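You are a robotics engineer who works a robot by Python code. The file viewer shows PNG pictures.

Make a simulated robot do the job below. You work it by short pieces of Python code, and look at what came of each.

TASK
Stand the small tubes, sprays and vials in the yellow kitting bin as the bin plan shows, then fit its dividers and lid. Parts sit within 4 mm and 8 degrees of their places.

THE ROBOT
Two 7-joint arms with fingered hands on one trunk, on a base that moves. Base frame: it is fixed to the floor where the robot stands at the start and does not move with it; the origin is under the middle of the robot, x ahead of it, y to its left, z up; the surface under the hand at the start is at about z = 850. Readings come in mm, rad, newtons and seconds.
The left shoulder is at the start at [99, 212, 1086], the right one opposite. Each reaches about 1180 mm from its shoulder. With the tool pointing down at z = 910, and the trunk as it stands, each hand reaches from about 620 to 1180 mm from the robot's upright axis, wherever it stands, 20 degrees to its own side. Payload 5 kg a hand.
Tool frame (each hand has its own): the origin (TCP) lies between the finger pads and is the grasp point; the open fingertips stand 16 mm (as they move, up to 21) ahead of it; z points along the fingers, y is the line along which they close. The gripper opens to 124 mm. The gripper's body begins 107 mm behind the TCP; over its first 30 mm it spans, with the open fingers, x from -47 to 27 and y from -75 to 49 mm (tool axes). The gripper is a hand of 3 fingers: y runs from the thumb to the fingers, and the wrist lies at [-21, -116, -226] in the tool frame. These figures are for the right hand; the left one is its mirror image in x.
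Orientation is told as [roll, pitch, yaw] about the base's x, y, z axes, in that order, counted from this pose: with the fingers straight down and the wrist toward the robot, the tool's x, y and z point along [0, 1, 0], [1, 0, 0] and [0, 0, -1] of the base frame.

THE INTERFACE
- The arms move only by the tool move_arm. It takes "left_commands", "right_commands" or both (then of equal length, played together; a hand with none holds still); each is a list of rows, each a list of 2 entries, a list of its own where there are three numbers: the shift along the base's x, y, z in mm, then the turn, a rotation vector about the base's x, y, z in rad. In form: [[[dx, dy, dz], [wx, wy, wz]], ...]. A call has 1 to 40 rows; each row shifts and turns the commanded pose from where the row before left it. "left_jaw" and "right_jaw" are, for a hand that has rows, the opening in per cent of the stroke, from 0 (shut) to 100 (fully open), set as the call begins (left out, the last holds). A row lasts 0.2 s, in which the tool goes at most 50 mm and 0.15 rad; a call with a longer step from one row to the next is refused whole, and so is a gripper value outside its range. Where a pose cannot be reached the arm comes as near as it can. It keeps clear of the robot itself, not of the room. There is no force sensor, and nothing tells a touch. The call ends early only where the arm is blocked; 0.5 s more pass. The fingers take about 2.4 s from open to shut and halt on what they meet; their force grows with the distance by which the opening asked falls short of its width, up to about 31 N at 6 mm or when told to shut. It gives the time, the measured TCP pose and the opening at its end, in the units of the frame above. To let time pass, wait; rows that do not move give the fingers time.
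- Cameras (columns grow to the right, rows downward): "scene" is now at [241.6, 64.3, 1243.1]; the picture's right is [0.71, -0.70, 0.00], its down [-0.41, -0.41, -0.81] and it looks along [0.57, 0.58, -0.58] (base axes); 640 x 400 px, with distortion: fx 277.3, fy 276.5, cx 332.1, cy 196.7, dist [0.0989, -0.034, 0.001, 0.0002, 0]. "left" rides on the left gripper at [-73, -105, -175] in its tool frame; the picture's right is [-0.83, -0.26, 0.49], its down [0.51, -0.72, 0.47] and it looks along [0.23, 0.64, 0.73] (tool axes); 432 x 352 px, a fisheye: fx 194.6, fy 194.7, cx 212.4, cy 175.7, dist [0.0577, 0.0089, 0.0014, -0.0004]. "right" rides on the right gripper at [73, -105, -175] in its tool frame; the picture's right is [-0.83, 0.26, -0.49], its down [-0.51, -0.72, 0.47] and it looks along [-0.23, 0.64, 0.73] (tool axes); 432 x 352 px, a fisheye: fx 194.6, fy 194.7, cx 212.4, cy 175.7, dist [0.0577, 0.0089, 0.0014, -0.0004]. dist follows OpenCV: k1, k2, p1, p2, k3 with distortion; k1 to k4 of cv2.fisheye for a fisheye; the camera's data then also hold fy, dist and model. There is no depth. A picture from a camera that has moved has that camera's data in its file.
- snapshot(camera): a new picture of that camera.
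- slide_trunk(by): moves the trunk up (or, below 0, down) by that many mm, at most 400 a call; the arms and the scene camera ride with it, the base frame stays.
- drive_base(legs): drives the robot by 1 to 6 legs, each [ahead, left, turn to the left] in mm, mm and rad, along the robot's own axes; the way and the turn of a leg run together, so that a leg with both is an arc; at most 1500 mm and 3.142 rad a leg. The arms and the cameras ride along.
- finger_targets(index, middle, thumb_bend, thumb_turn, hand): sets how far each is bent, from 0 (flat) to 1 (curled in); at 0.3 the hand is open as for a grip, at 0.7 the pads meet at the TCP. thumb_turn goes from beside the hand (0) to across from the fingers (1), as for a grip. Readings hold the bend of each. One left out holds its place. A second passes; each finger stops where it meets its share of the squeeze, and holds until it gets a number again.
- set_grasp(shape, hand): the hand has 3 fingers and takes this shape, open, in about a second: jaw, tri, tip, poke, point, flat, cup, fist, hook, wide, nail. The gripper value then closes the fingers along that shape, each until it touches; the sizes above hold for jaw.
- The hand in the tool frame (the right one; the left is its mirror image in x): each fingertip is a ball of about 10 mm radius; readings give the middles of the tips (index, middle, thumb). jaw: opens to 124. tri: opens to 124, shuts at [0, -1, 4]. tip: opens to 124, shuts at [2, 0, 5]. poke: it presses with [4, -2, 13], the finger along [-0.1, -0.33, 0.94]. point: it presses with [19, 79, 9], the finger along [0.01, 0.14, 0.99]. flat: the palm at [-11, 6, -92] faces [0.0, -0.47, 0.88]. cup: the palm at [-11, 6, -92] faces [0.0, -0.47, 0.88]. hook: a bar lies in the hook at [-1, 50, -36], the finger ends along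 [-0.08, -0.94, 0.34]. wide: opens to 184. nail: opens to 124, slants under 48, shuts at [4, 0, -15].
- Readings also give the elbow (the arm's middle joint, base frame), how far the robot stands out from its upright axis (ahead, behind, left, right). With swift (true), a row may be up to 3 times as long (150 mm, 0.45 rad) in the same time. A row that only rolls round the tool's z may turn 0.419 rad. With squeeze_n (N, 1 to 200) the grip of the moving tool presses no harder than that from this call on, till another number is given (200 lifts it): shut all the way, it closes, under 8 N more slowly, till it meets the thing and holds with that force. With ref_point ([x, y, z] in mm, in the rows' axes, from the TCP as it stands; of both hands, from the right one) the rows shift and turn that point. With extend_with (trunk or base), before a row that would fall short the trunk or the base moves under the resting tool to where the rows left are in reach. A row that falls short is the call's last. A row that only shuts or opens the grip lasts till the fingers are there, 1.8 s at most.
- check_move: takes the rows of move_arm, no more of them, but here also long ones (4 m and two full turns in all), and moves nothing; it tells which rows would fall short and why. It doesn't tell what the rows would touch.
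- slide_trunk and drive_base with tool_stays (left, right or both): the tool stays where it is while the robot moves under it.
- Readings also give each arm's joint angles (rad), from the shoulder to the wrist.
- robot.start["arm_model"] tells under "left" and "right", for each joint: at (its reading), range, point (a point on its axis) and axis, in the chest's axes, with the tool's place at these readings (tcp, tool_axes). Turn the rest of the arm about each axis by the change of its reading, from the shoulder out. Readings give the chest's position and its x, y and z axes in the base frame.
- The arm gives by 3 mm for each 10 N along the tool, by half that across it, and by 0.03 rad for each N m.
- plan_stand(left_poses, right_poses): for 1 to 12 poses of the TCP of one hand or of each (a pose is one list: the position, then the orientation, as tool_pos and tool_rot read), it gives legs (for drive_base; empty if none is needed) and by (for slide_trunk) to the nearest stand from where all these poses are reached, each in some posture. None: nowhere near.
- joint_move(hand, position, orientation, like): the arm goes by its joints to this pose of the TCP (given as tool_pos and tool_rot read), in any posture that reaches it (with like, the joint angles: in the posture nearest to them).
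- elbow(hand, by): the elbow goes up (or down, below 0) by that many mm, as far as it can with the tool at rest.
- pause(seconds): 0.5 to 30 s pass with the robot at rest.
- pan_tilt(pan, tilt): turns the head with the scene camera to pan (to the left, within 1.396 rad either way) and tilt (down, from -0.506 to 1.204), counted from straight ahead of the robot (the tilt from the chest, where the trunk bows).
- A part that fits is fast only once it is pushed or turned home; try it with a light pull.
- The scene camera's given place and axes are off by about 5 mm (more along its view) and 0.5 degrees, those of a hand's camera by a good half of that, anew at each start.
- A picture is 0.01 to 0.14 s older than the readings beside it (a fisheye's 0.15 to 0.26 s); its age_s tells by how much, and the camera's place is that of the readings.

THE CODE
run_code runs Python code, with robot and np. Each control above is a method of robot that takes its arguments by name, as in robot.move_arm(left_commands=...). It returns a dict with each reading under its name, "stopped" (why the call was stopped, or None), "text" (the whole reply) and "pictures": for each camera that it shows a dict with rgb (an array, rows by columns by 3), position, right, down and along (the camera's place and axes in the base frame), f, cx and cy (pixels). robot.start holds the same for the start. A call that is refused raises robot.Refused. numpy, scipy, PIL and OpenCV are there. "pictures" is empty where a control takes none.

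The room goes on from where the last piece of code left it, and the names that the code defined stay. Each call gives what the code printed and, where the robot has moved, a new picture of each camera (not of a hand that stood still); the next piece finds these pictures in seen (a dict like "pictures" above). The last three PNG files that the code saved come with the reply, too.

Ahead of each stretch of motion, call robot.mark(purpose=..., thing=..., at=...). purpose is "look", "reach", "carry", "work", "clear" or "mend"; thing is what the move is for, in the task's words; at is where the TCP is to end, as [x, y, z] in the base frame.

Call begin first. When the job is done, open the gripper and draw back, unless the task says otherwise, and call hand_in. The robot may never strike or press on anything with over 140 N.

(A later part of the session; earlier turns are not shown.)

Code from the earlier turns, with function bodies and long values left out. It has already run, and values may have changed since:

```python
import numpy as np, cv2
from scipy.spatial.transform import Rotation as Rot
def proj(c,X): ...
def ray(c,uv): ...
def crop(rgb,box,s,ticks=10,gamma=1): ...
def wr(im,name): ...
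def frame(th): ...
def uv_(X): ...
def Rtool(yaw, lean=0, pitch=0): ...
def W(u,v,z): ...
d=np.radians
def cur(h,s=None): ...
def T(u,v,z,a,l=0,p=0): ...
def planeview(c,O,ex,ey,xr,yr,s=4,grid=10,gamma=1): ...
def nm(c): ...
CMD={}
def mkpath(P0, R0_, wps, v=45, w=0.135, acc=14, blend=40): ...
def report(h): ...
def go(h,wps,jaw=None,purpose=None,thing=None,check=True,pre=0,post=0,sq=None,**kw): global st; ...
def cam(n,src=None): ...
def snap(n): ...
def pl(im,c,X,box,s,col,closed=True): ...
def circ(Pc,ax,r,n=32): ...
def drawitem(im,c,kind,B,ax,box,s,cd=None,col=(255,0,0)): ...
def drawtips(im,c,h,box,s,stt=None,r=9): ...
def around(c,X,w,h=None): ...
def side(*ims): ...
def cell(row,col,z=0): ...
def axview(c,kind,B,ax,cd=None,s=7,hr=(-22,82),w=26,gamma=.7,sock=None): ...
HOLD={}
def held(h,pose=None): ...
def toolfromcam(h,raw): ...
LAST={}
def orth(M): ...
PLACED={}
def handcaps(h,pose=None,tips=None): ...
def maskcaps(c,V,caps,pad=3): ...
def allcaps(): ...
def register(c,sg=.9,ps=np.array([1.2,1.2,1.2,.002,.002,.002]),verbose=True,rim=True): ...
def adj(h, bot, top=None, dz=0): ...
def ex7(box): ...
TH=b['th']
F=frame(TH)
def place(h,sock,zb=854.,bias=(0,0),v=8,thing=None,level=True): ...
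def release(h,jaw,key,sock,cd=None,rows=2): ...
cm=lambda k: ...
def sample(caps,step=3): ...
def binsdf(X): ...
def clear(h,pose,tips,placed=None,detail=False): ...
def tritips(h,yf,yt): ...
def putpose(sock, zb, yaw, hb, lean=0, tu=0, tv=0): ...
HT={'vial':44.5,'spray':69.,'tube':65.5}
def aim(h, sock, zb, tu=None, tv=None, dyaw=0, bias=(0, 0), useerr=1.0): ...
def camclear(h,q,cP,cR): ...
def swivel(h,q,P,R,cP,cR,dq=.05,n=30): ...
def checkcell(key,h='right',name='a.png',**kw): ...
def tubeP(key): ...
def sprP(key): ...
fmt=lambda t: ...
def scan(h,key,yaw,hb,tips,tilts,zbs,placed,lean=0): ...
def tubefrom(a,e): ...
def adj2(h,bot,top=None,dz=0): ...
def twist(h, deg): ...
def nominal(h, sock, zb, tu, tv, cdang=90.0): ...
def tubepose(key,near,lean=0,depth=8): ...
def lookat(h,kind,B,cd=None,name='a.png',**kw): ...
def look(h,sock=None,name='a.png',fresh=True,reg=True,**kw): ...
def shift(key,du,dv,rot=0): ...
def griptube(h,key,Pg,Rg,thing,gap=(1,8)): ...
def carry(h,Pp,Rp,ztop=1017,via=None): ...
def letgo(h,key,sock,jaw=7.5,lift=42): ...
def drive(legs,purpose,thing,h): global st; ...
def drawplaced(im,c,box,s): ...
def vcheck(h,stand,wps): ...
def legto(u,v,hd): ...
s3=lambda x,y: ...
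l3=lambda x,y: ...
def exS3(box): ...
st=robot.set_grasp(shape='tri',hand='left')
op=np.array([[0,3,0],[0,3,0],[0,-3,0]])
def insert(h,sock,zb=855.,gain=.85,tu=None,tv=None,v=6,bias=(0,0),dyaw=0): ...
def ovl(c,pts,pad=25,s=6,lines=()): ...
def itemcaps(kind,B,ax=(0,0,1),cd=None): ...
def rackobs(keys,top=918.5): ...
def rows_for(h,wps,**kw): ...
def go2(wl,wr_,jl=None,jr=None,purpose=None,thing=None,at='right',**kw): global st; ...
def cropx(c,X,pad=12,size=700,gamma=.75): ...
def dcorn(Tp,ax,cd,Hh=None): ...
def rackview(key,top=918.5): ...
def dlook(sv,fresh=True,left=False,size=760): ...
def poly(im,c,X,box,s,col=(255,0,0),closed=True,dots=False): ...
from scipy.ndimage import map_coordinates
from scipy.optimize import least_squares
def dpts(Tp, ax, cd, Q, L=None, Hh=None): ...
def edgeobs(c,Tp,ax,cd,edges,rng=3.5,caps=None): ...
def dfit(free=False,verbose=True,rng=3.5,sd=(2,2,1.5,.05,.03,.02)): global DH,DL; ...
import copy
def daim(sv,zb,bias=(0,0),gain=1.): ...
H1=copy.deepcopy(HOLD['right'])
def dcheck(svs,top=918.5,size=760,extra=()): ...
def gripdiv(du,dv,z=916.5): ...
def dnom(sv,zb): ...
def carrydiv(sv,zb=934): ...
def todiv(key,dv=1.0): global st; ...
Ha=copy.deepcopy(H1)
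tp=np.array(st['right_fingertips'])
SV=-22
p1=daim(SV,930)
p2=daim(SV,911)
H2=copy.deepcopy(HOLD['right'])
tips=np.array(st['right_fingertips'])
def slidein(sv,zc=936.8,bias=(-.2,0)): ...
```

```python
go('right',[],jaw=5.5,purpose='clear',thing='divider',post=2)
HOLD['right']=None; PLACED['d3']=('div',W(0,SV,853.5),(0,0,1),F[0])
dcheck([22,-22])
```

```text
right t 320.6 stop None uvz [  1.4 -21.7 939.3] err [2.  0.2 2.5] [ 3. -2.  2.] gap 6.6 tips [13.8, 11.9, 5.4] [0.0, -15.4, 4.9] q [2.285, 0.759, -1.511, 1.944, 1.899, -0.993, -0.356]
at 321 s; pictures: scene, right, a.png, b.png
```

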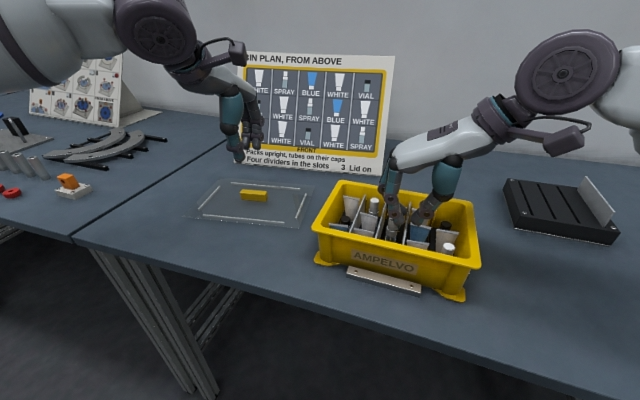

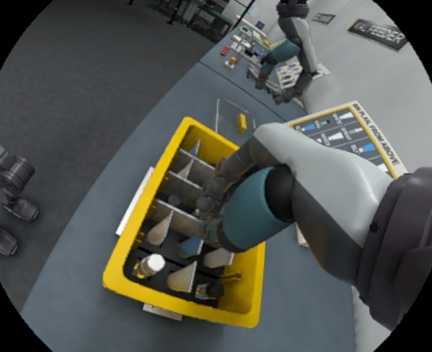

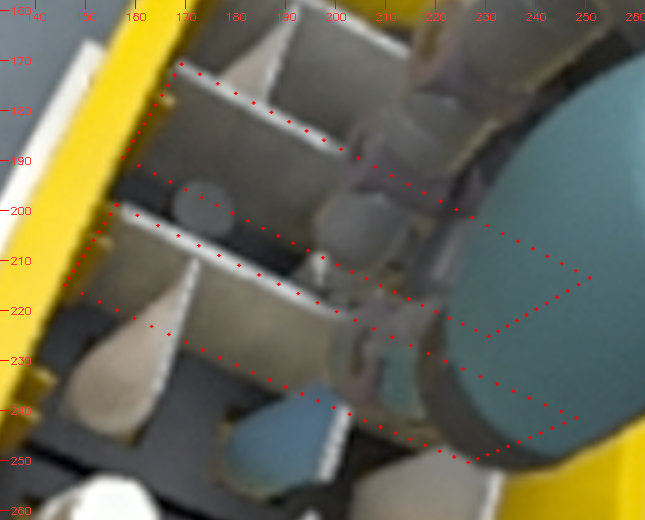

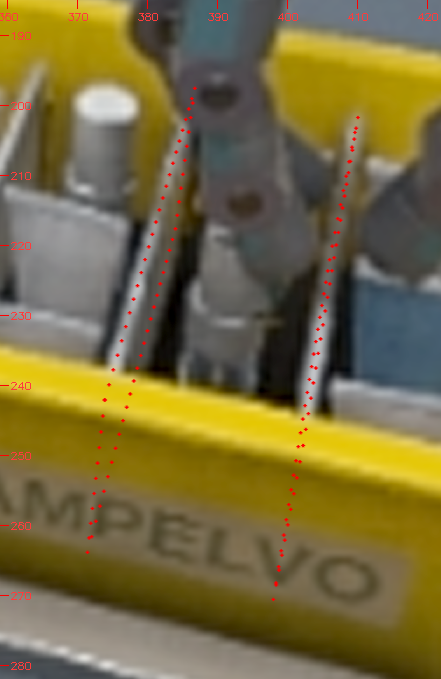

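```python
todiv('d4',dv=.6)
```

```text
right t 325.0 stop None uvz [ 208.4 -353.7  939.2] err [-0.4 -0.3  3.2] [ 3. -2. -3.] gap 13.3 tips [11.7, 15.9, 4.7] [0.1, -17.4, 2.7] q [2.222, 0.845, -1.426, 1.161, 2.126, -1.487, -1.204]
top in tool [-0.54 -0.74 21.3 ] pose-cmd [0.22 0.06 3.8 ] read-cmd [-0.44 -0.34  3.2 ]
at 325 s; pictures: scene, right, a.png, b.png
```

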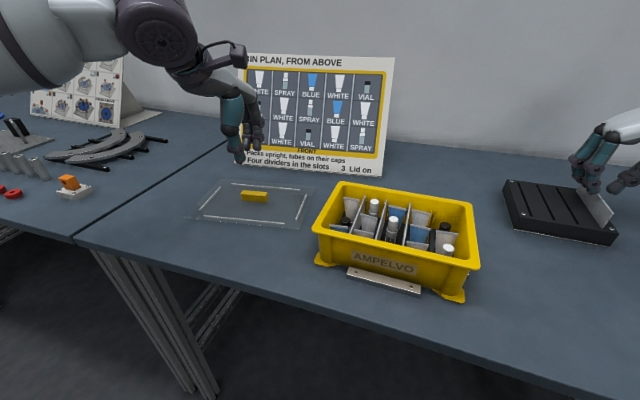

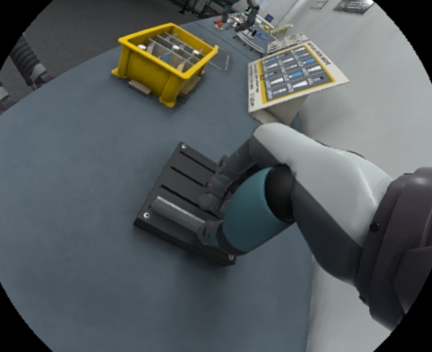

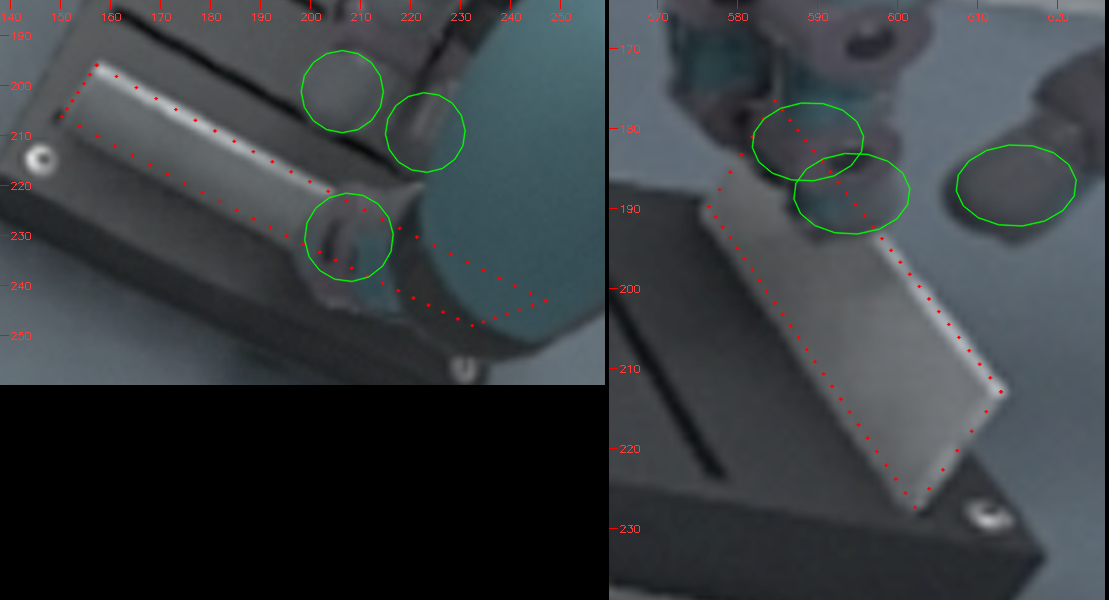

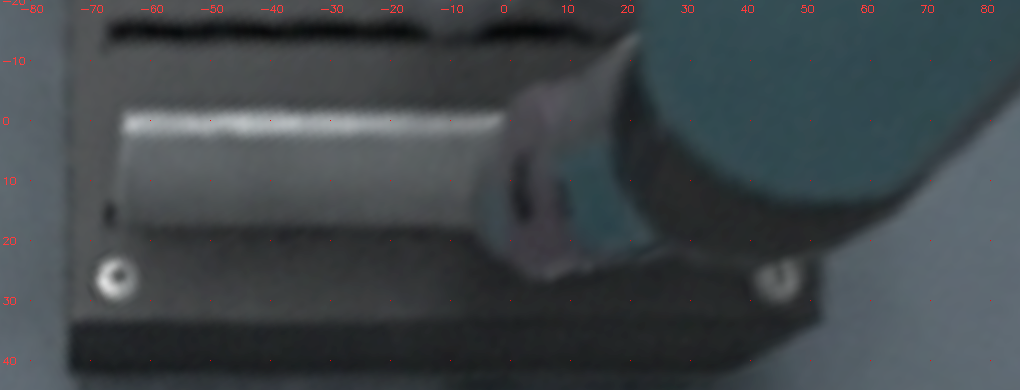

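```python
gripdiv(0,.2,916.)
tp=np.array(st['right_fingertips']); print(tp)
SV=-66
if tp[:2,1].mean()-tp[2,1]>17.5:
    carrydiv(SV); dlook(SV); SKIP=set(); dfit(rng=2.5,sd=(1.5,2,1.5,.03,.02,.03)); dlook(SV,fresh=False)
```

```text
right t 326.0 stop None uvz [ 209.7 -352.5  917.2] err [0.9 0.6 1.2] [ 3. -2. -3.] gap 13.3 tips [11.7, 15.9, 4.7] [0.1, -17.4, 2.7] q [2.19, 0.848, -1.421, 1.168, 2.115, -1.466, -1.215]
right t 327.2 stop None uvz [ 209.7 -352.5  917.3] err [0.9 0.6 1.3] [ 3. -2. -3.] gap 2.1 tips [11.9, 9.0, 5.2] [0.3, -10.1, 3.3] q [2.19, 0.85, -1.421, 1.168, 2.115, -1.466, -1.215]
[[ 11.9   9.    5.2]
 [-11.6   8.8   4.1]
 [  0.3 -10.1   3.3]]
right t 331.5 stop None uvz [ -0.5 -64.7 999.2] err [0.1 0.5 2.1] [-1. -1. -4.] gap 1.3 tips [11.9, 9.0, 5.2] [0.3, -10.1, 3.3] q [2.33, 0.819, -1.438, 1.906, 2.058, -1.122, -0.496]
  reg [-0.76 -0.26  0.36] [ 0.5 -1.  -0.4] [(1188, 0.25), (19, 1.36)]
  reg [-0.39  0.47 -0.61] [-1.  -0.6  0.1] [(218, 0.1), (21, 0.24)]
corners (front top, back top, back bottom, front bottom)
[[ -65.2  -66.3 1000.4]
 [  63.8  -66.5 1000.4]
 [  63.8  -66.4  935.4]
 [ -65.2  -66.2  935.4]]
pose-cmd [-0.67  0.42  1.93] [ 2.  0. -2.] read-cmd [0.12 0.46 2.1 ] cams [ -70.09 -181.91 1168.79] [-389.55  -14.93 1232.26]
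d [-1.32  1.42 -1.2 ] [-0.44  1.62  1.75] [0. 0.] top in tool [ 0.75 -0.19 -0.2 ]
  h top [ 0.   0.1 -0.   0.1  0.   0.1  0.1 -0.1 -0.1 -0.4  0.1]
  s top [-0.4 -0.3 -0.3 -0.3 -0.1  0.1  0.1 -0.1 -0.4 -0.2  1.6  1.3  0.3  0.3]
  h bot [-0.3 -0.2  0.2 -0.2 -0.2 -0.1 -0.1 -0.  -0.2 -0.1 -0.7 -0.3 -0.2  0. ]
  s bot [-0.4 -0.1  0.   0.1  0.1  0.1  0.1  0.1  0.1  0.  -0.  -0.  -0.   0.8  0.3  0.1 -0.   0.1 -0.1 -0.2 -0.1  0.5]
  h back []
  s back [-0.8]
  h front [-0.3 -0.3 -0.2]
  s front [-0.1 -0.  -0.1 -0.2 -0.5 -0.2 -0.1 -0.1 -0.2]
corners (front top, back top, back bottom, front bottom)
[[ -66.4  -66.8 1001.1]
 [  62.4  -63.1  997.4]
 [  60.6  -63.5  932.4]
 [ -68.3  -67.2  936.1]]
pose-cmd [-0.67  0.42  1.93] [ 2.  0. -2.] read-cmd [0.12 0.46 2.1 ] cams [ -70.09 -181.91 1168.79] [-389.55  -14.93 1232.26]
at 332 s; pictures: scene, right, a.png, b.png
```

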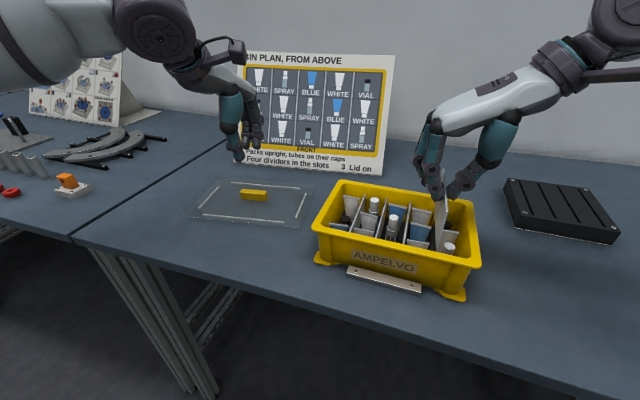

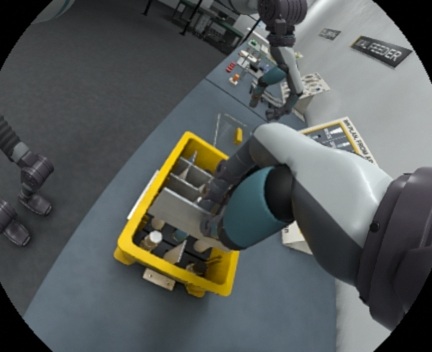

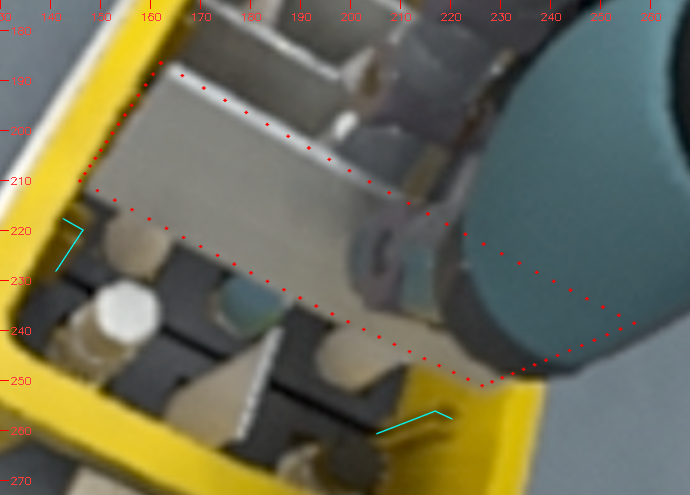

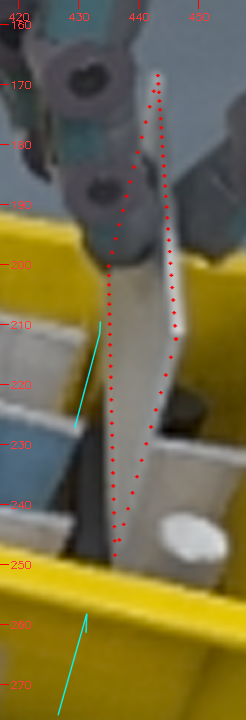

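```python
HOLD['right']=copy.deepcopy(H1); SKIP={'hfront'}; dfit(rng=2.5,sd=(.3,2,1.,.03,.005,.03)); dlook(SV,fresh=False)
```

```text
d [-0.    1.56 -0.41] [-0.41  0.13  2.02] [0. 0.] top in tool [-0.56 -0.03 -1.  ]
  h top [ 0.6  0.6  0.3  0.4  0.2  0.2  0.1 -0.2 -0.2 -0.7 -0.2]
  s top [-0.5 -0.3 -0.3 -0.3 -0.1  0.1  0.1 -0.  -0.3 -0.   1.1  0.4  0.4]
  h bot [ 0.1  0.   0.4 -0.1 -0.1 -0.1 -0.2 -0.2 -0.3 -0.5 -0.7 -0.7 -0.7 -0.3]
  s bot [-0.4 -0.1  0.1  0.1  0.2  0.1  0.1  0.1  0.1  0.1  0.  -0.   0.6  0.2  0.1  0.   0.5 -0.1 -0.2  0.2  1. ]
  h back []
  s back [-0.8  1. ]
  h front []
  s front [-0.   0.   0.  -0.  -0.4 -0.   0.1  0.1  0. ]
corners (front top, back top, back bottom, front bottom)
[[ -65.1  -67.  1000.2]
 [  63.8  -62.7  999.8]
 [  63.6  -63.   934.8]
 [ -65.3  -67.3  935.2]]
pose-cmd [-0.67  0.42  1.93] [ 2.  0. -2.] read-cmd [0.12 0.46 2.1 ] cams [ -70.09 -181.91 1168.79] [-389.55  -14.93 1232.26]
at 332 s; pictures: a.png, b.png
```

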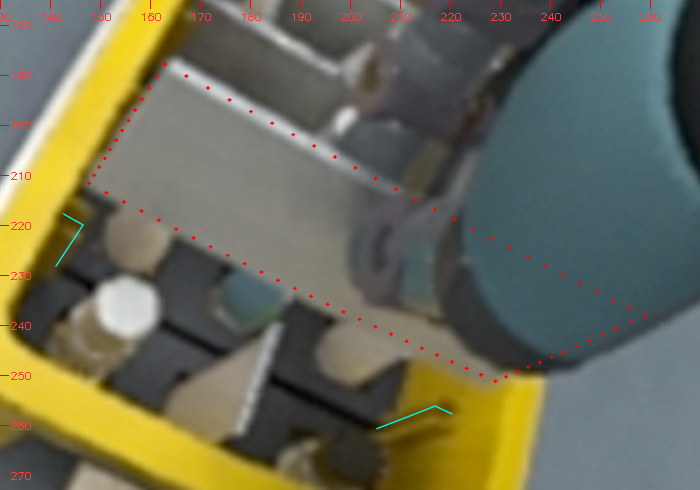

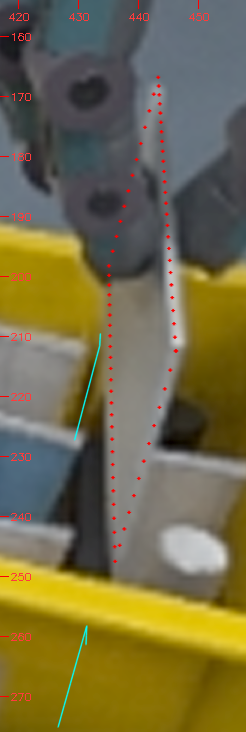

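```python
p1=daim(SV,929,gain=.75,bias=(0,.3)); p2=daim(SV,912,gain=.75,bias=(0,.3))
go('right',[p1+(5,),p2+(7,)],purpose='carry',thing='divider',v=8,blend=2)
dlook(SV); SKIP={'hfront'}; H2=copy.deepcopy(HOLD['right']); dfit(rng=2,sd=(.3,1,.5,.02,.005,.02)); dlook(SV,fresh=False)
tips=np.array(st['right_fingertips'])
for zb in (872,874,876):
    p=daim(SV,zb); pa=(p[0]-(CMD['right'][0]-LAST['pose'][0]),p[1]); print(zb,uv_(pa[0]),clear('right',pa,tips,detail=True),clear('right',pa,tips+op,detail=True))
```

```text
right t 332.9 stop None uvz [  1.2 -64.8 975.7] err [1.  1.1 1.6] [-4.  3.  2.] gap 2.0 tips [11.9, 9.0, 5.2] [0.3, -10.1, 3.3] q [2.279, 0.827, -1.45, 1.923, 2.007, -1.086, -0.485]
  reg [-0.61 -0.87  0.28] [ 1.  -0.6 -0.1] [(970, 0.17), (18, 1.52)]
  reg [-0.32  0.36 -0.78] [-0.9 -0.4  0. ] [(158, 0.12), (21, 0.27)]
corners (front top, back top, back bottom, front bottom)
[[-64.5 -66.2 978.1]
 [ 64.5 -64.6 977.6]
 [ 64.2 -65.  912.6]
 [-64.8 -66.5 913.1]]
pose-cmd [-0.72  0.61  2.81] [-2.  3.  2.] read-cmd [1.05 1.11 1.61] cams [ -71.7  -181.02 1146.74] [-391.41  -15.06 1240.45]
d [ 0.01  0.31 -0.14] [-0.06  0.07 -0.17] [-0.  0.] top in tool [-0.58  0.27 -0.83]
  h top [ 0.5  0.8  0.6  1.1  0.5  0.4  0.1 -0.4 -0.4 -0. ]
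  s top [-0.6 -0.5 -0.4 -0.4 -0.2 -0.1 -0.1 -0.2 -0.2  1.2  1.1  1.2  1.2  1.2  0.1  0.1  0.1]
  h bot [ 0.1 -0.2  0.1 -0.6 -0.2 -0.2 -0.3 -0.4 -0.5 -0.4 -0.5 -0.7 -0.9]
  s bot [-0.1  0.5  0.2  0.1  0.1  0.1  0.1  0.2  0.3  0.3  1.2  1.6  0.1  0.5  0.4 -0.1 -0.1 -0.1 -0.1]
  h back []
  s back [0.7]
  h front []
  s front [-0.2 -0.  -0.1  0.  -0.2 -0.2 -0. ]
corners (front top, back top, back bottom, front bottom)
[[-64.5 -65.7 978.1]
 [ 64.5 -64.5 977.4]
 [ 64.2 -64.9 912.4]
 [-64.8 -66.1 913.1]]
pose-cmd [-0.72  0.61  2.81] [-2.  3.  2.] read-cmd [1.05 1.11 1.61] cams [ -71.7  -181.02 1146.74] [-391.41  -15.06 1240.45]
872 [ -0.59 -66.21 936.16] (np.float64(14.9), np.float64(2.0)) (np.float64(13.5), np.float64(2.2))
874 [ -0.59 -66.21 938.16] (np.float64(16.3), np.float64(4.0)) (np.float64(15.1), np.float64(4.1))
876 [ -0.59 -66.21 940.16] (np.float64(17.9), np.float64(6.0)) (np.float64(16.7), np.float64(6.1))
at 333 s; pictures: scene, right, a.png, b.png
```

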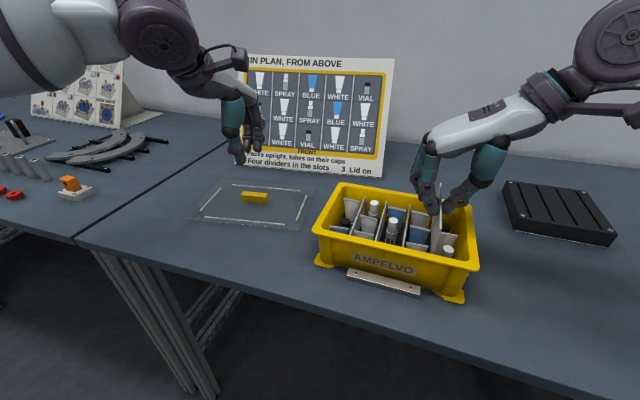

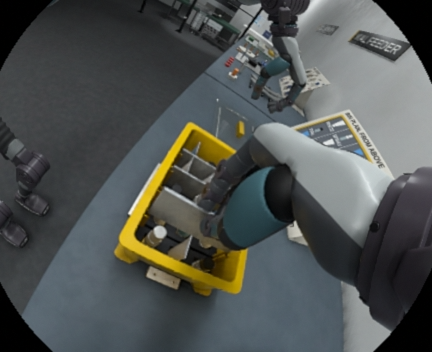

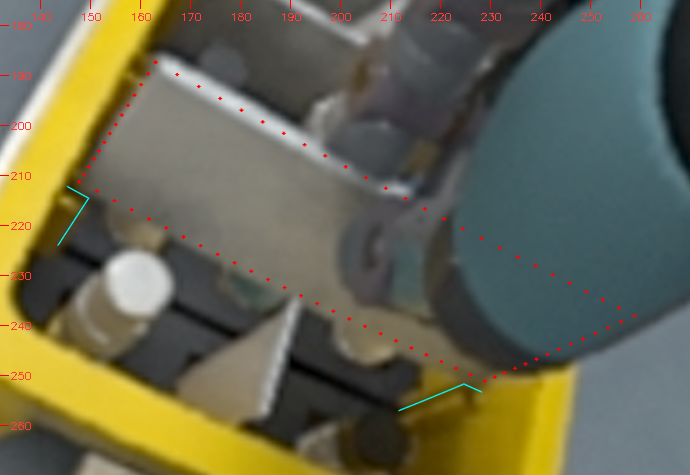

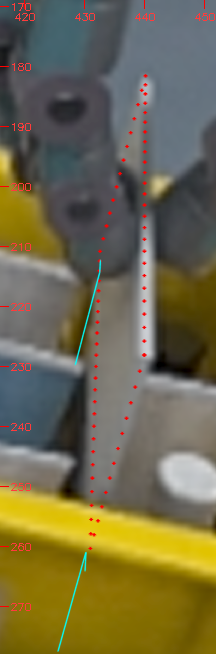

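```python
slidein(SV,zc=936.5,bias=(0,0.1))
```

```text
right t 334.7 stop None uvz [ -0.7 -66.2 938.9] err [-1.   0.3  2.4] [ 4. -0. -4.] gap 2.0 tips [11.9, 9.0, 5.2] [0.3, -10.1, 3.3] q [2.224, 0.843, -1.459, 1.948, 1.957, -1.037, -0.49]
  reg [-0.19 -1.7  -0.08] [1.8 0.2 0.5] [(376, 0.16), (8, 0.5)]
  reg [-0.36  0.37 -0.75] [-0.9 -0.5  0.1] [(142, 0.14), (20, 0.28)]
corners (front top, back top, back bottom, front bottom)
[[-63.9 -64.7 940.9]
 [ 65.1 -64.8 941.2]
 [ 65.3 -64.5 876.2]
 [-63.7 -64.4 875.9]]
pose-cmd [-0.26  1.54  3.75] [ 6. -2. -4.] read-cmd [-1.05  0.34  2.4 ] cams [ -73.52 -181.84 1108.23] [-391.79  -15.21 1240.53]
at 335 s; pictures: scene, right, a.png, b.png
```

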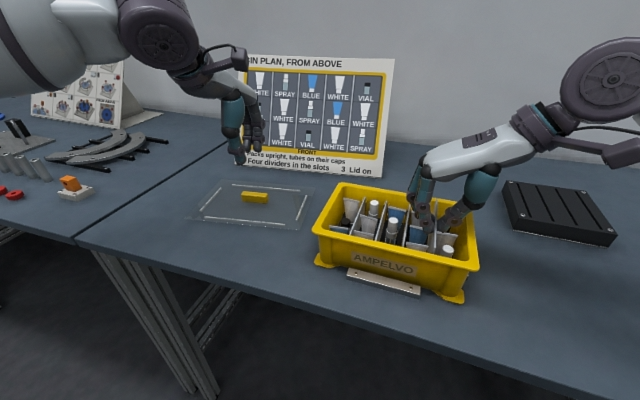

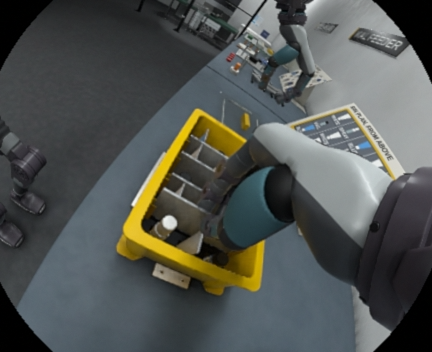

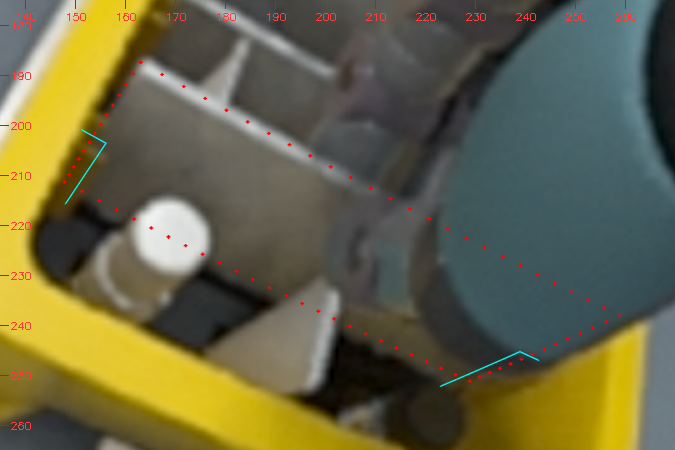

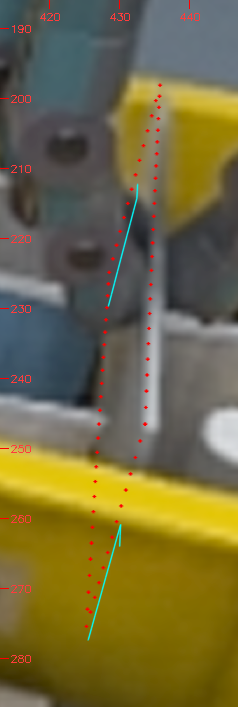

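```python
go('right',[],jaw=5.5,purpose='clear',thing='divider',post=2)
HOLD['right']=None; PLACED['d4']=('div',W(0,SV,853.5),(0,0,1),F[0])
dcheck([-22,-66])
```

```text
right t 336.1 stop None uvz [ -0.7 -66.1 939.4] err [-1.   0.4  2.9] [ 5. -2. -4.] gap 8.1 tips [12.0, 12.2, 5.4] [0.3, -13.0, 3.2] q [2.224, 0.843, -1.459, 1.948, 1.958, -1.037, -0.49]
at 336 s; pictures: scene, right, a.png, b.png
```

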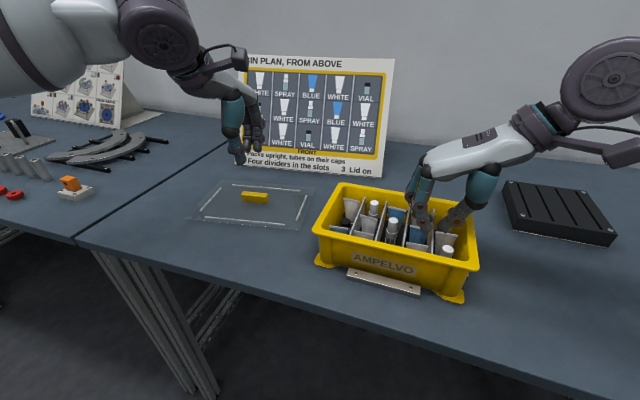

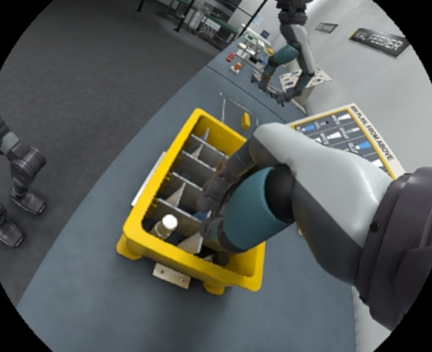

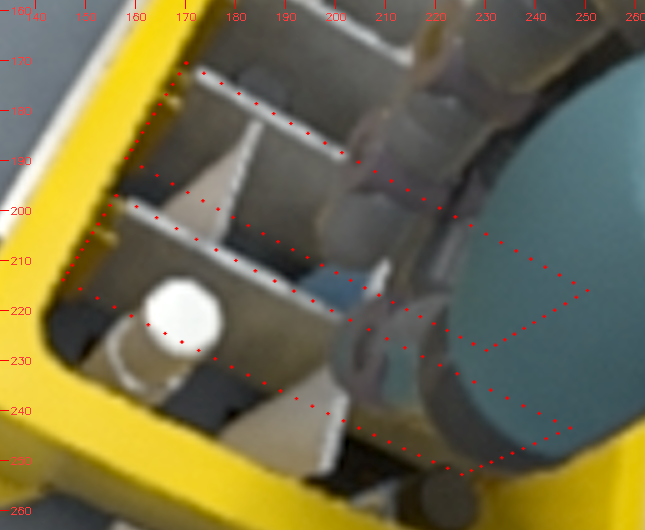

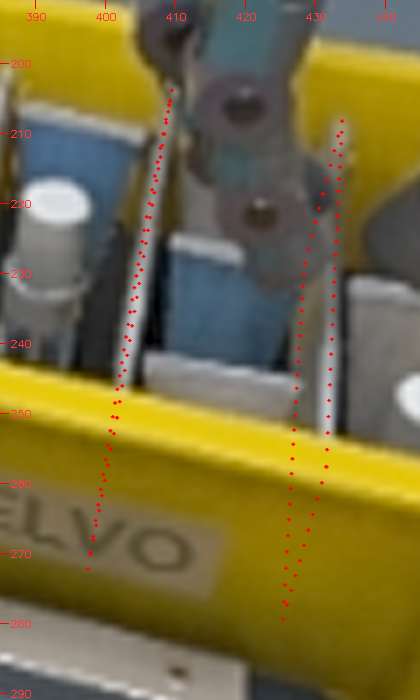

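```python
P0,R0_=CMD['right']
go('right',[(P0+[0,0,22],R0_,12),(P0+[0,0,55],R0_,25),T(75,-85,1025,90)],purpose='clear',thing='divider',blend=25)
c=register(snap('right')); cs=register(snap('scene'),.7); cl=register(snap('left'))
def allview(c,name,size=1100):
    im,box,s=cropx(c,[W(su*76,sv*120,z) for su in(-1,1) for sv in(-1,1) for z in(931,)],size=size,pad=4)
    for k,(kind,B,ax,cd) in PLACED.items():
        B=np.r_[B[:2],853.5]; az=np.array([0,0,1.])
        if kind=='div': poly(im,c,[B+az*65-F[0]*64.5,B+az*65+F[0]*64.5],box,s,(0,255,0),closed=False,dots=True)
        elif kind=='tube': poly(im,c,[B+az*67.5-F[1]*17,B+az*67.5+F[1]*17],box,s,closed=False,dots=True)
        else: poly(im,c,circ(B+az*HT[kind],az,8.5,12),box,s,dots=True)
    wr(im,name)
allview(c,'a.png'); allview(cs,'b.png')
wr(crop(cs['rgb'],(230,50,400,180),6),'c.png')
```

```text
right t 338.2 stop None uvz [  74.4  -84.4 1027.1] err [-0.6  0.6  2.1] [ 5.  4. -1.] gap 5.9 tips [11.5, 12.7, 4.7] [0.2, -14.2, 3.3] q [2.323, 0.735, -1.417, 1.681, 2.051, -1.25, -0.588]
  reg [-0.93 -0.35  0.27] [ 0.5 -0.9 -0.1] [(428, 0.05), (29, 0.92)]
  reg [-0.32  0.43 -0.75] [-1.  -0.5  0.1] [(130, 0.08), (27, 0.27)]
  reg [-0.37  0.71  0.45] [-0.3 -0.4  0.5] [(0, 0), (6, 0.15)]
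at 338 s; pictures: scene, right, a.png, b.png, c.png
```

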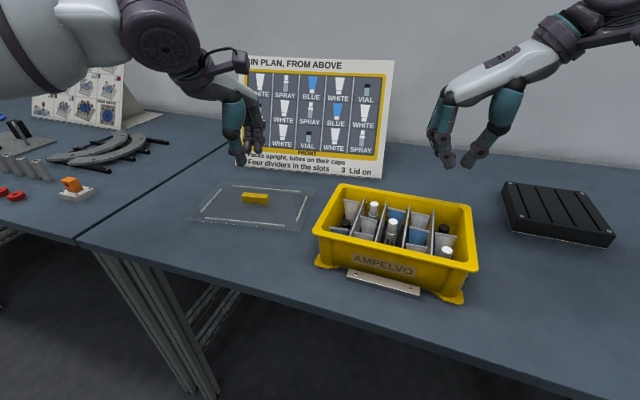

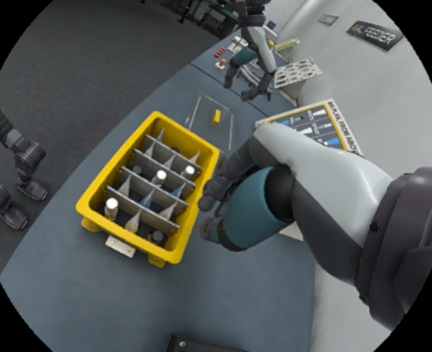

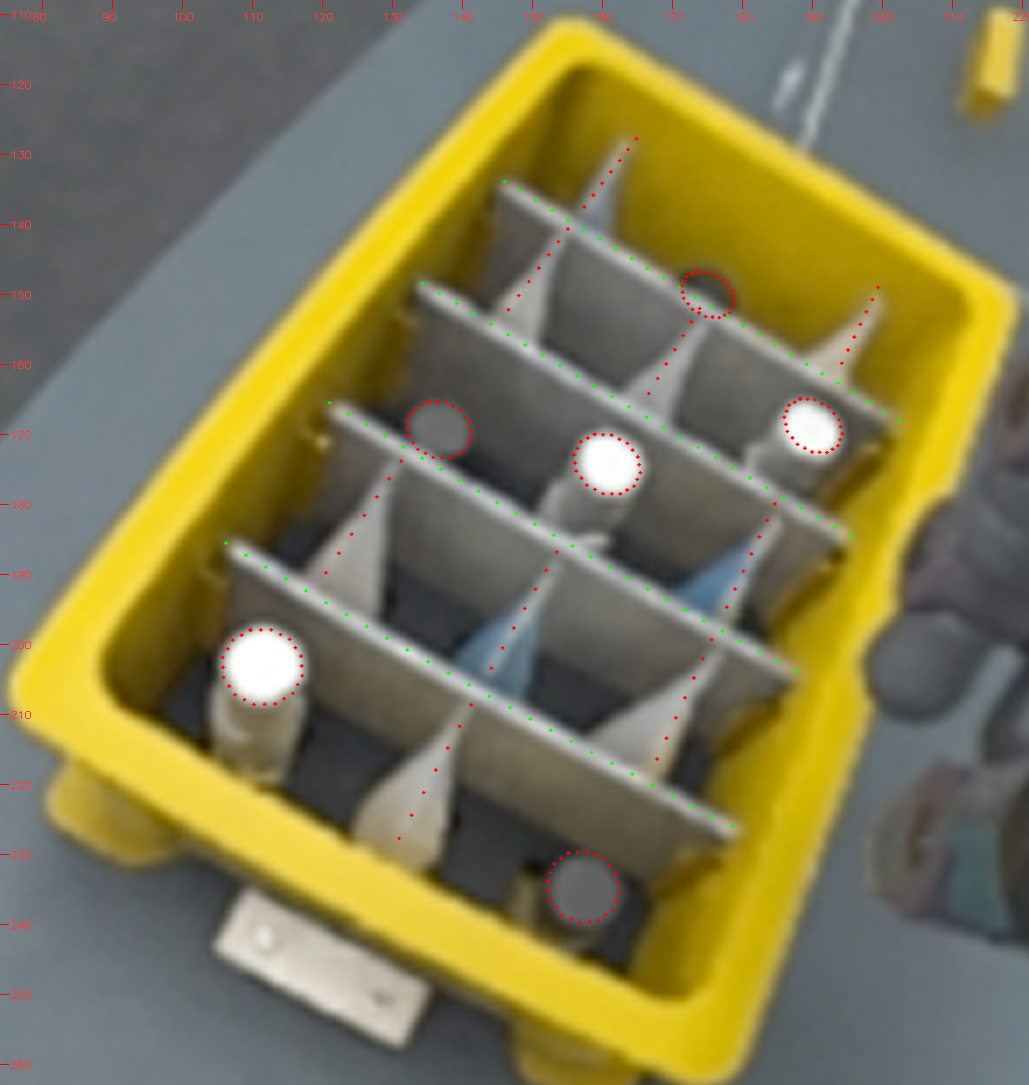

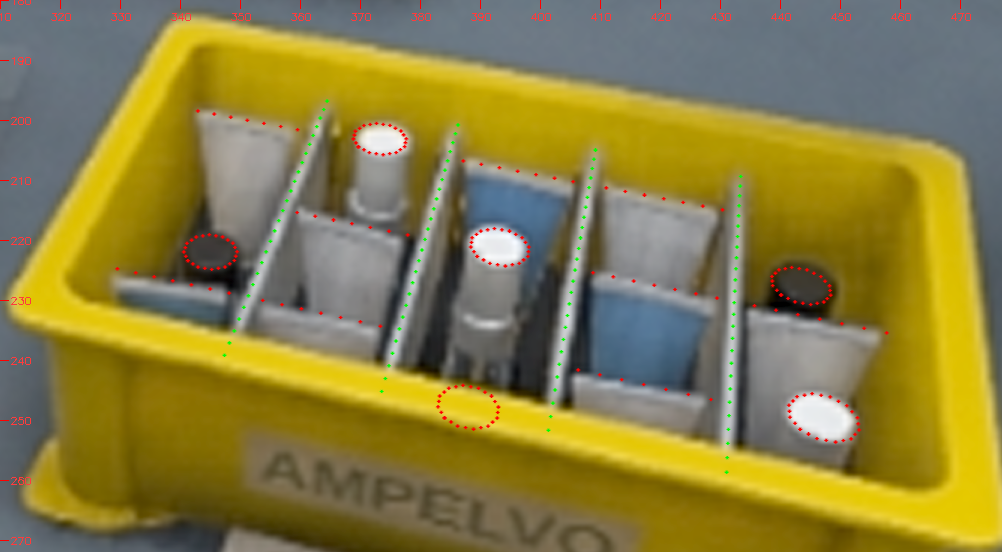

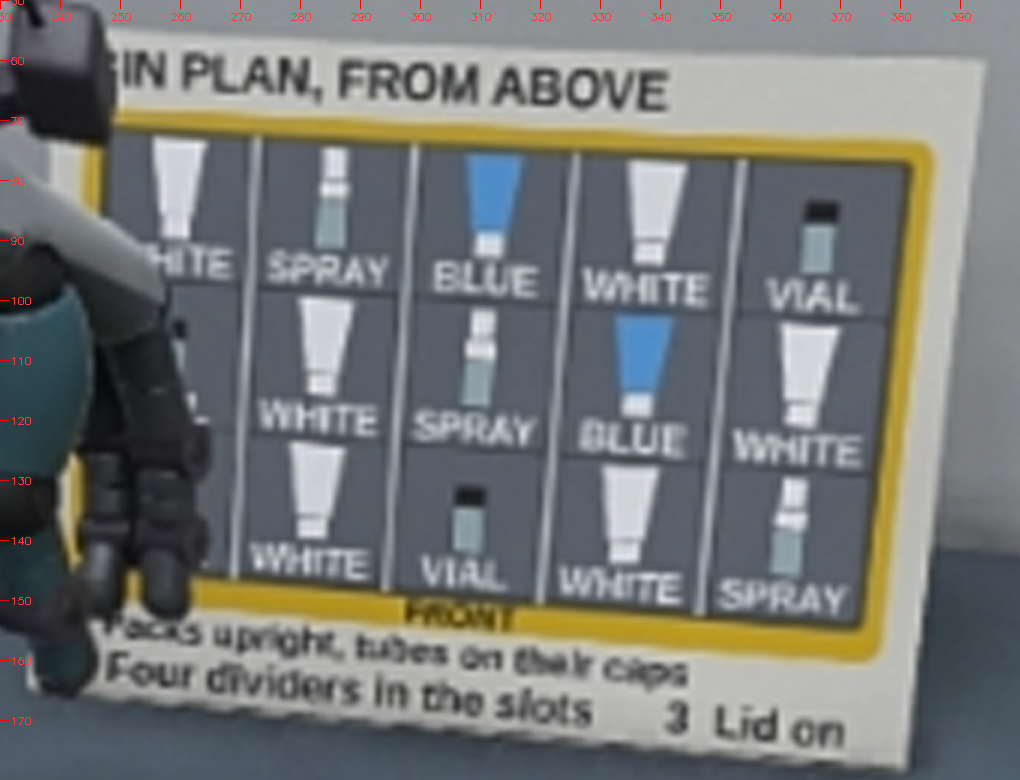

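```python
LC=W(52,318,0); thl=TH+d(9.5); FL_=frame(thl)
cl0=snap('left')
wr(planeview(cl,LC+[0,0,855],-FL_[1],-FL_[0],(-145,145),(-100,100),4,grid=10,gamma=.8),'a.png')
wr(planeview(cs,LC+[0,0,855],-FL_[1],-FL_[0],(-145,145),(-100,100),4,grid=10,gamma=.8),'b.png')
hp=[LC+FL_[0]*a+FL_[1]*e+[0,0,z] for a in(-8,8) for e in(-35,35) for z in(855,880)]
ims=[cropx(cc,hp,size=520,pad=6,gamma=.9)[0] for cc in(cl,cs,c)]
wr(side(side(ims[0],ims[1]),ims[2]),'c.png')
print(uv_(cl['position']),uv_(cl0['position']))
```

```text
[ -40.13  225.78 1165.32] [ -39.88  225.04 1165.8 ]
at 338 s; pictures: a.png, b.png, c.png
```

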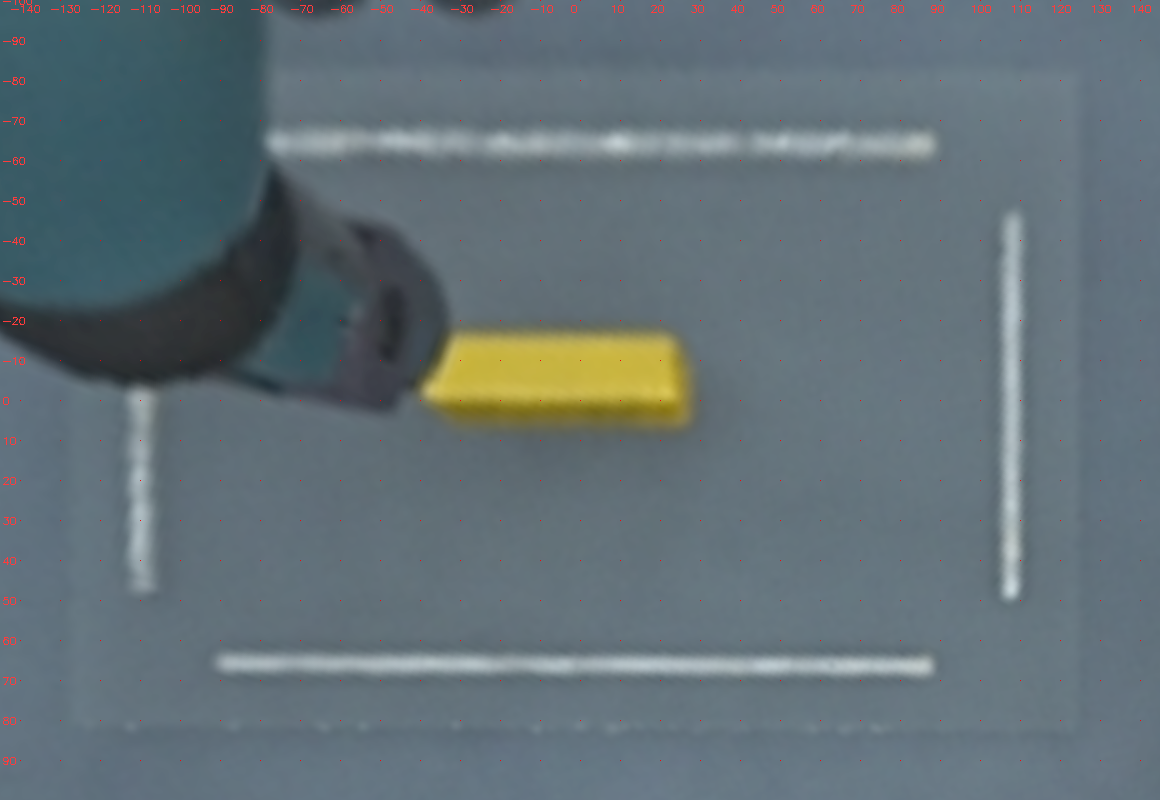

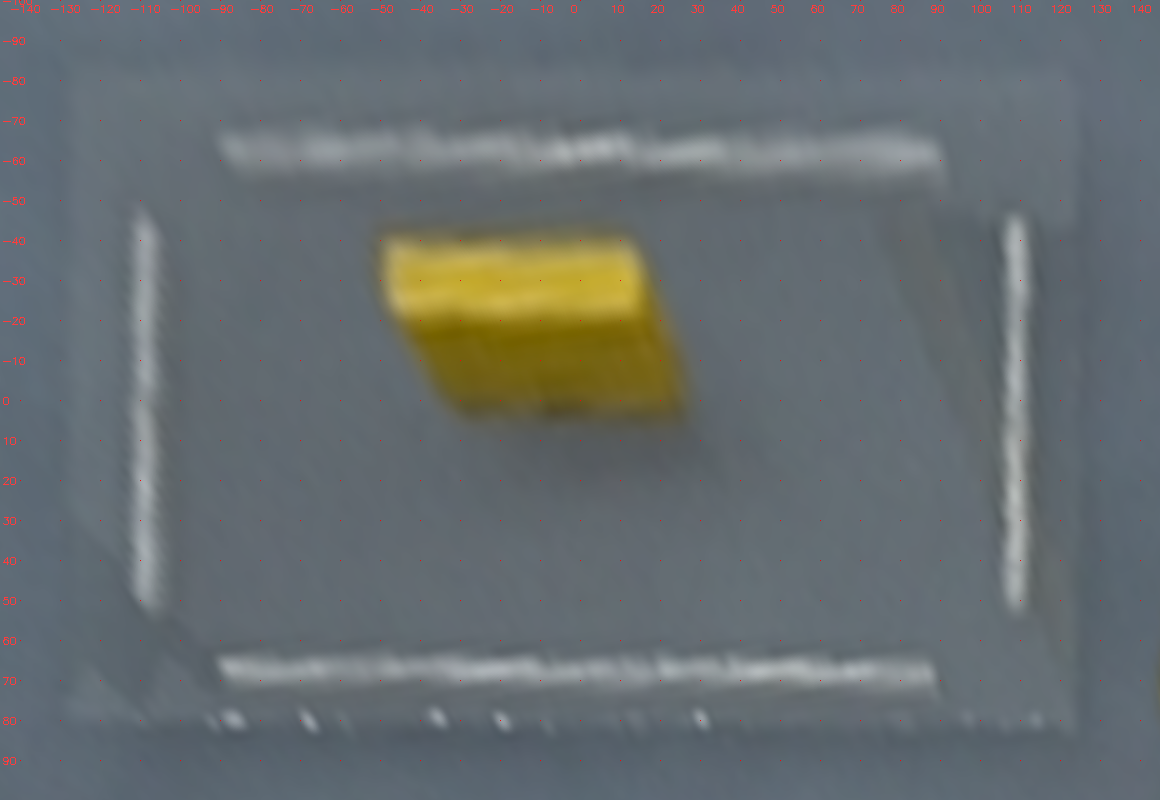

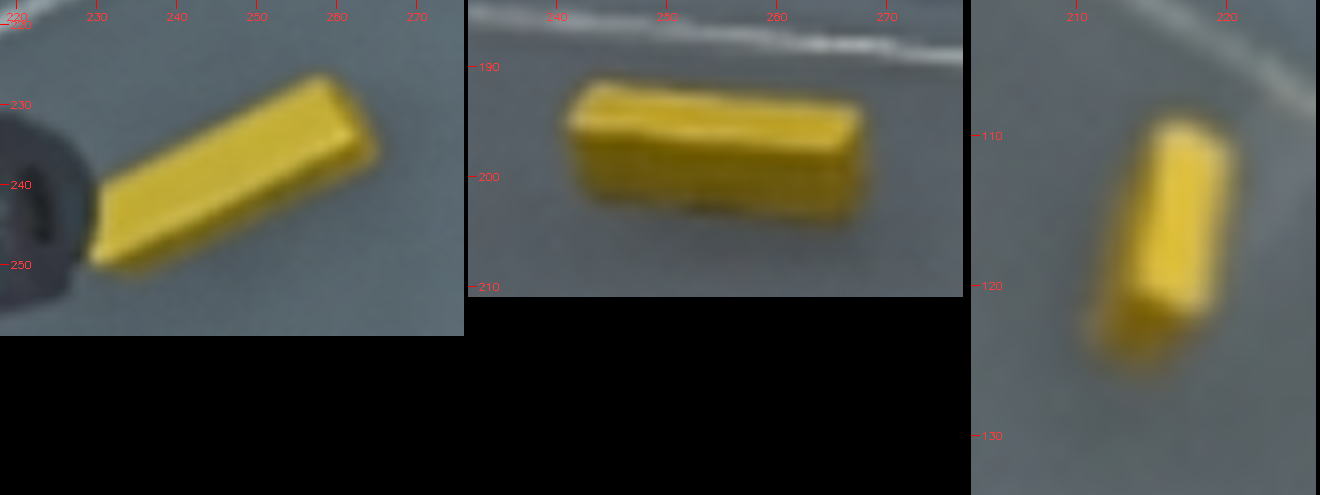

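```python
def tri2(obs):
    A=np.zeros((3,3)); y=np.zeros(3); L=[]
    for cc,p in obs:
        r=ray(cc,np.array([p],float))[0]; r/=np.linalg.norm(r); M=np.eye(3)-np.outer(r,r); A+=M; y+=M@cc['position']; L.append((M,cc['position']))
    X=np.linalg.solve(A,y); return X,[round(float(np.linalg.norm(M@(X-o))),1) for M,o in L]
for nm,o in dict(BR=[(cl,(258.3,226.3)),(cs,(267.7,193.6)),(c,(218.5,122.3))],FR=[(cl,(262.7,234.0)),(cs,(266.0,197.4)),(c,(213.8,120.6))],FL=[(cl,(229,250.2)),(cs,(241.0,195.3)),(c,(215.8,108.8))],FRb=[(cl,(265.5,236.5)),(cs,(266.5,204.3)),(c,(210.5,124.5))]).items():
    X,e=tri2(o); print(nm,FL_@(X-LC),e)
def lidlines(Lc,R,lu=65.2,lv=109.,z=0):
    # R columns: lid u, lid v, up; Lc = middle of the plate's underside
    S=[((s*lu,-89,z),(s*lu,89,z)) for s in(-1,1)]+[((-47,s*lv,z),(47,s*lv,z)) for s in(-1,1)]
    return [(Lc+R@np.array(a),Lc+R@np.array(e)) for a,e in S]
def lineobs(c,segs,caps=(),rng=4,n=12,thr=6):
    img=c['rgb'].astype(float)[...,2]; out=[]; H_,W_=img.shape
    for k,(a,e) in enumerate(segs):
        for t in np.linspace(.05,.95,n):
            X=a+(e-a)*t; v=X-c['position']; V=(v/np.linalg.norm(v))[None,None]
            if caps and maskcaps(c,V,caps,pad=5)[0,0]: continue
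            p=proj(c,np.array([X,X+(e-a)*.01])); tg=p[1]-p[0]; tg/=np.linalg.norm(tg); nn=np.array([-tg[1],tg[0]])
            if not(6<p[0,0]<W_-6 and 6<p[0,1]<H_-6): continue
            s=np.arange(-rng-2,rng+2.01,.25); S=p[0]+s[:,None,None]*nn+np.arange(-2,2.1,.8)[None,:,None]*tg
            y=map_coordinates(img,[S[...,1],S[...,0]],order=1).mean(1); sc=y[8:-8]-np.maximum(y[:-16],y[16:]); i=np.argmax(sc); ss=s[8:-8]
            if sc[i]<thr or i in(0,len(sc)-1): continue
            w=np.maximum(sc-.4*sc[i],0)*(abs(ss-ss[i])<1.6); out.append((k,t,p[0]+nn*(w@ss)/w.sum(),nn))
    return out
def lidfit(cams,Lc,R,sd=(3,3,3,.02,.02,.03,1e-3,1e-3),rng=4,dims=(65.2,109.)):
    sd=np.array(sd,float); p=np.zeros(8); caps=handcaps('left')+handcaps('right')
    pose=lambda p:(Lc+F.T@p[:3],Rot.from_rotvec(F.T@p[3:6]).as_matrix()@R,dims[0]+p[6],dims[1]+p[7])
    for rg in(rng,2):
        O=[lineobs(cc,lidlines(*pose(p)),caps,rg) for cc in cams]
        def res(p,split=False):
            S=lidlines(*pose(p)); r=[]
            for cc,o in zip(cams,O):
                r.append(((proj(cc,np.array([S[k][0]+(S[k][1]-S[k][0])*t for k,t,_,_ in o]))-np.array([x[2] for x in o]))*np.array([x[3] for x in o])).sum(1) if o else np.zeros(0))
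            return r if split else np.concatenate(r)
        p=least_squares(lambda p:np.r_[res(p)/.4*.6,p/sd],p,x_scale=sd,loss='soft_l1').x
    for o,r in zip(O,res(p,True)): print('  ',[(k,sum(x[0]==k for x in o),round(float(np.median([q for x,q in zip(o,r) if x[0]==k] or [0])),2)) for k in range(4)])
    Lc2,R2,a,e=pose(p); print('lid',uv_(Lc2),'rot',np.degrees(F@Rot.from_matrix(R2@F).as_rotvec()),'dims',round(a,1),round(e,1)); return Lc2,R2,(a,e)
LID=lidfit([cl,cs,c],LC+[0,0,854],FL_.T,sd=(3,3,3,1e-4,1e-4,.03,2,2))
```

```text
BR [  8.1  -27.38 876.8 ] [0.8, 0.8, 0.6]
FR [ -6.54 -28.61 875.82] [0.7, 1.2, 1.1]
FL [ -7.27  30.94 877.1 ] [1.2, 1.1, 1.1]
FRb [ -6.77 -27.55 856.61] [0.3, 1.0, 1.2]
   [(0, 12, 0.04), (1, 10, -0.08), (2, 12, 0.02), (3, 4, 0.1)]
   [(0, 12, -0.07), (1, 12, 0.03), (2, 12, -0.03), (3, 12, -0.02)]
   [(0, 12, -0.02), (1, 12, 0.13), (2, 2, -0.12), (3, 12, 0.07)]
lid [ 51.57 319.36 853.05] rot [0.   0.   9.25] dims 65.5 109.5
at 338 s; pictures: none, as the robot has not moved
```

```python
Rg=Rtool(TH+d(9.25)); Pg=W(51.6,320.2,876.3)+Rg@np.array([0,.9,0])
go2([(Pg+[0,0,40],Rg,25),(Pg,Rg,12)],[T(70,-225,1015,90)],jr=40,purpose='reach',thing='lid',at='left')
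cl=snap('left'); cs=register(snap('scene'),.7); c=register(snap('right'))
def hview(Lc,R,cams,name='a.png',size=520):
    ims=[]; P_,R_=cur('left'); tips=P_+np.array(st['left_fingertips'])@R_.T
    top=np.array([Lc+R@[a,e,23.7] for a,e in((-7,-30),(7,-30),(7,30),(-7,30))])
    for cc in cams:
        im,box,s=cropx(cc,np.vstack([top,top-[0,0,20],tips]),size=size,pad=10,gamma=.9); poly(im,cc,top,box,s,dots=True)
        for t in tips:
            vd=t-cc['position']; poly(im,cc,circ(t,vd/np.linalg.norm(vd),9.5,16),box,s,(0,255,0))
        ims.append(im)
    o=ims[0]
    for i in ims[1:]: o=side(o,i)
    wr(o,name)
hview(LID[0],LID[1],[cl,cs,c],size=450)
L2=lidfit([cl],LID[0],LID[1],sd=(4,4,2,1e-4,1e-4,.03,1e-3,1e-3),dims=LID[2])
P2,R2=toolfromcam('left',robot.snapshot(camera='left')['pictures']['left']); print('lid in tool',R2.T@(L2[0]-P2))
```

```text
left t 340.5 stop None uvz [ 53.7 316.8 875.6] err [ 1.2 -3.6 -0.7] [ 3. -0.  5.] gap 30.6 tips [-11.9, 26.1, 5.2] [0.2, -27.5, 4.2] q [-0.401, 1.936, 0.965, 2.1, 1.087, -1.075, 1.164]
right t 340.5 stop None uvz [  70.7 -226.5 1016.8] err [ 0.7 -1.5  1.8] [-0. -0.  1.] gap 49.3 tips [12.3, 34.2, 5.6] [1.0, -35.3, 2.6] q [2.299, 0.953, -1.379, 1.698, 2.11, -1.361, -0.764]
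  reg [-0.37  0.38 -0.83] [-1.  -0.4  0. ] [(132, 0.08), (27, 0.29)]
  reg [-0.75 -0.65 -0.31] [ 0.9 -1.2 -0.5] [(0, 0), (26, 0.51)]
   [(0, 12, -0.0), (1, 5, -0.45), (2, 12, 0.08), (3, 5, -0.27)]
lid [ 52.28 317.8  852.36] rot [-0.   -0.    9.14] dims 65.5 109.5
lid in tool [ 0.5  -1.04 23.06]
at 341 s; pictures: scene, right, left, a.png
```

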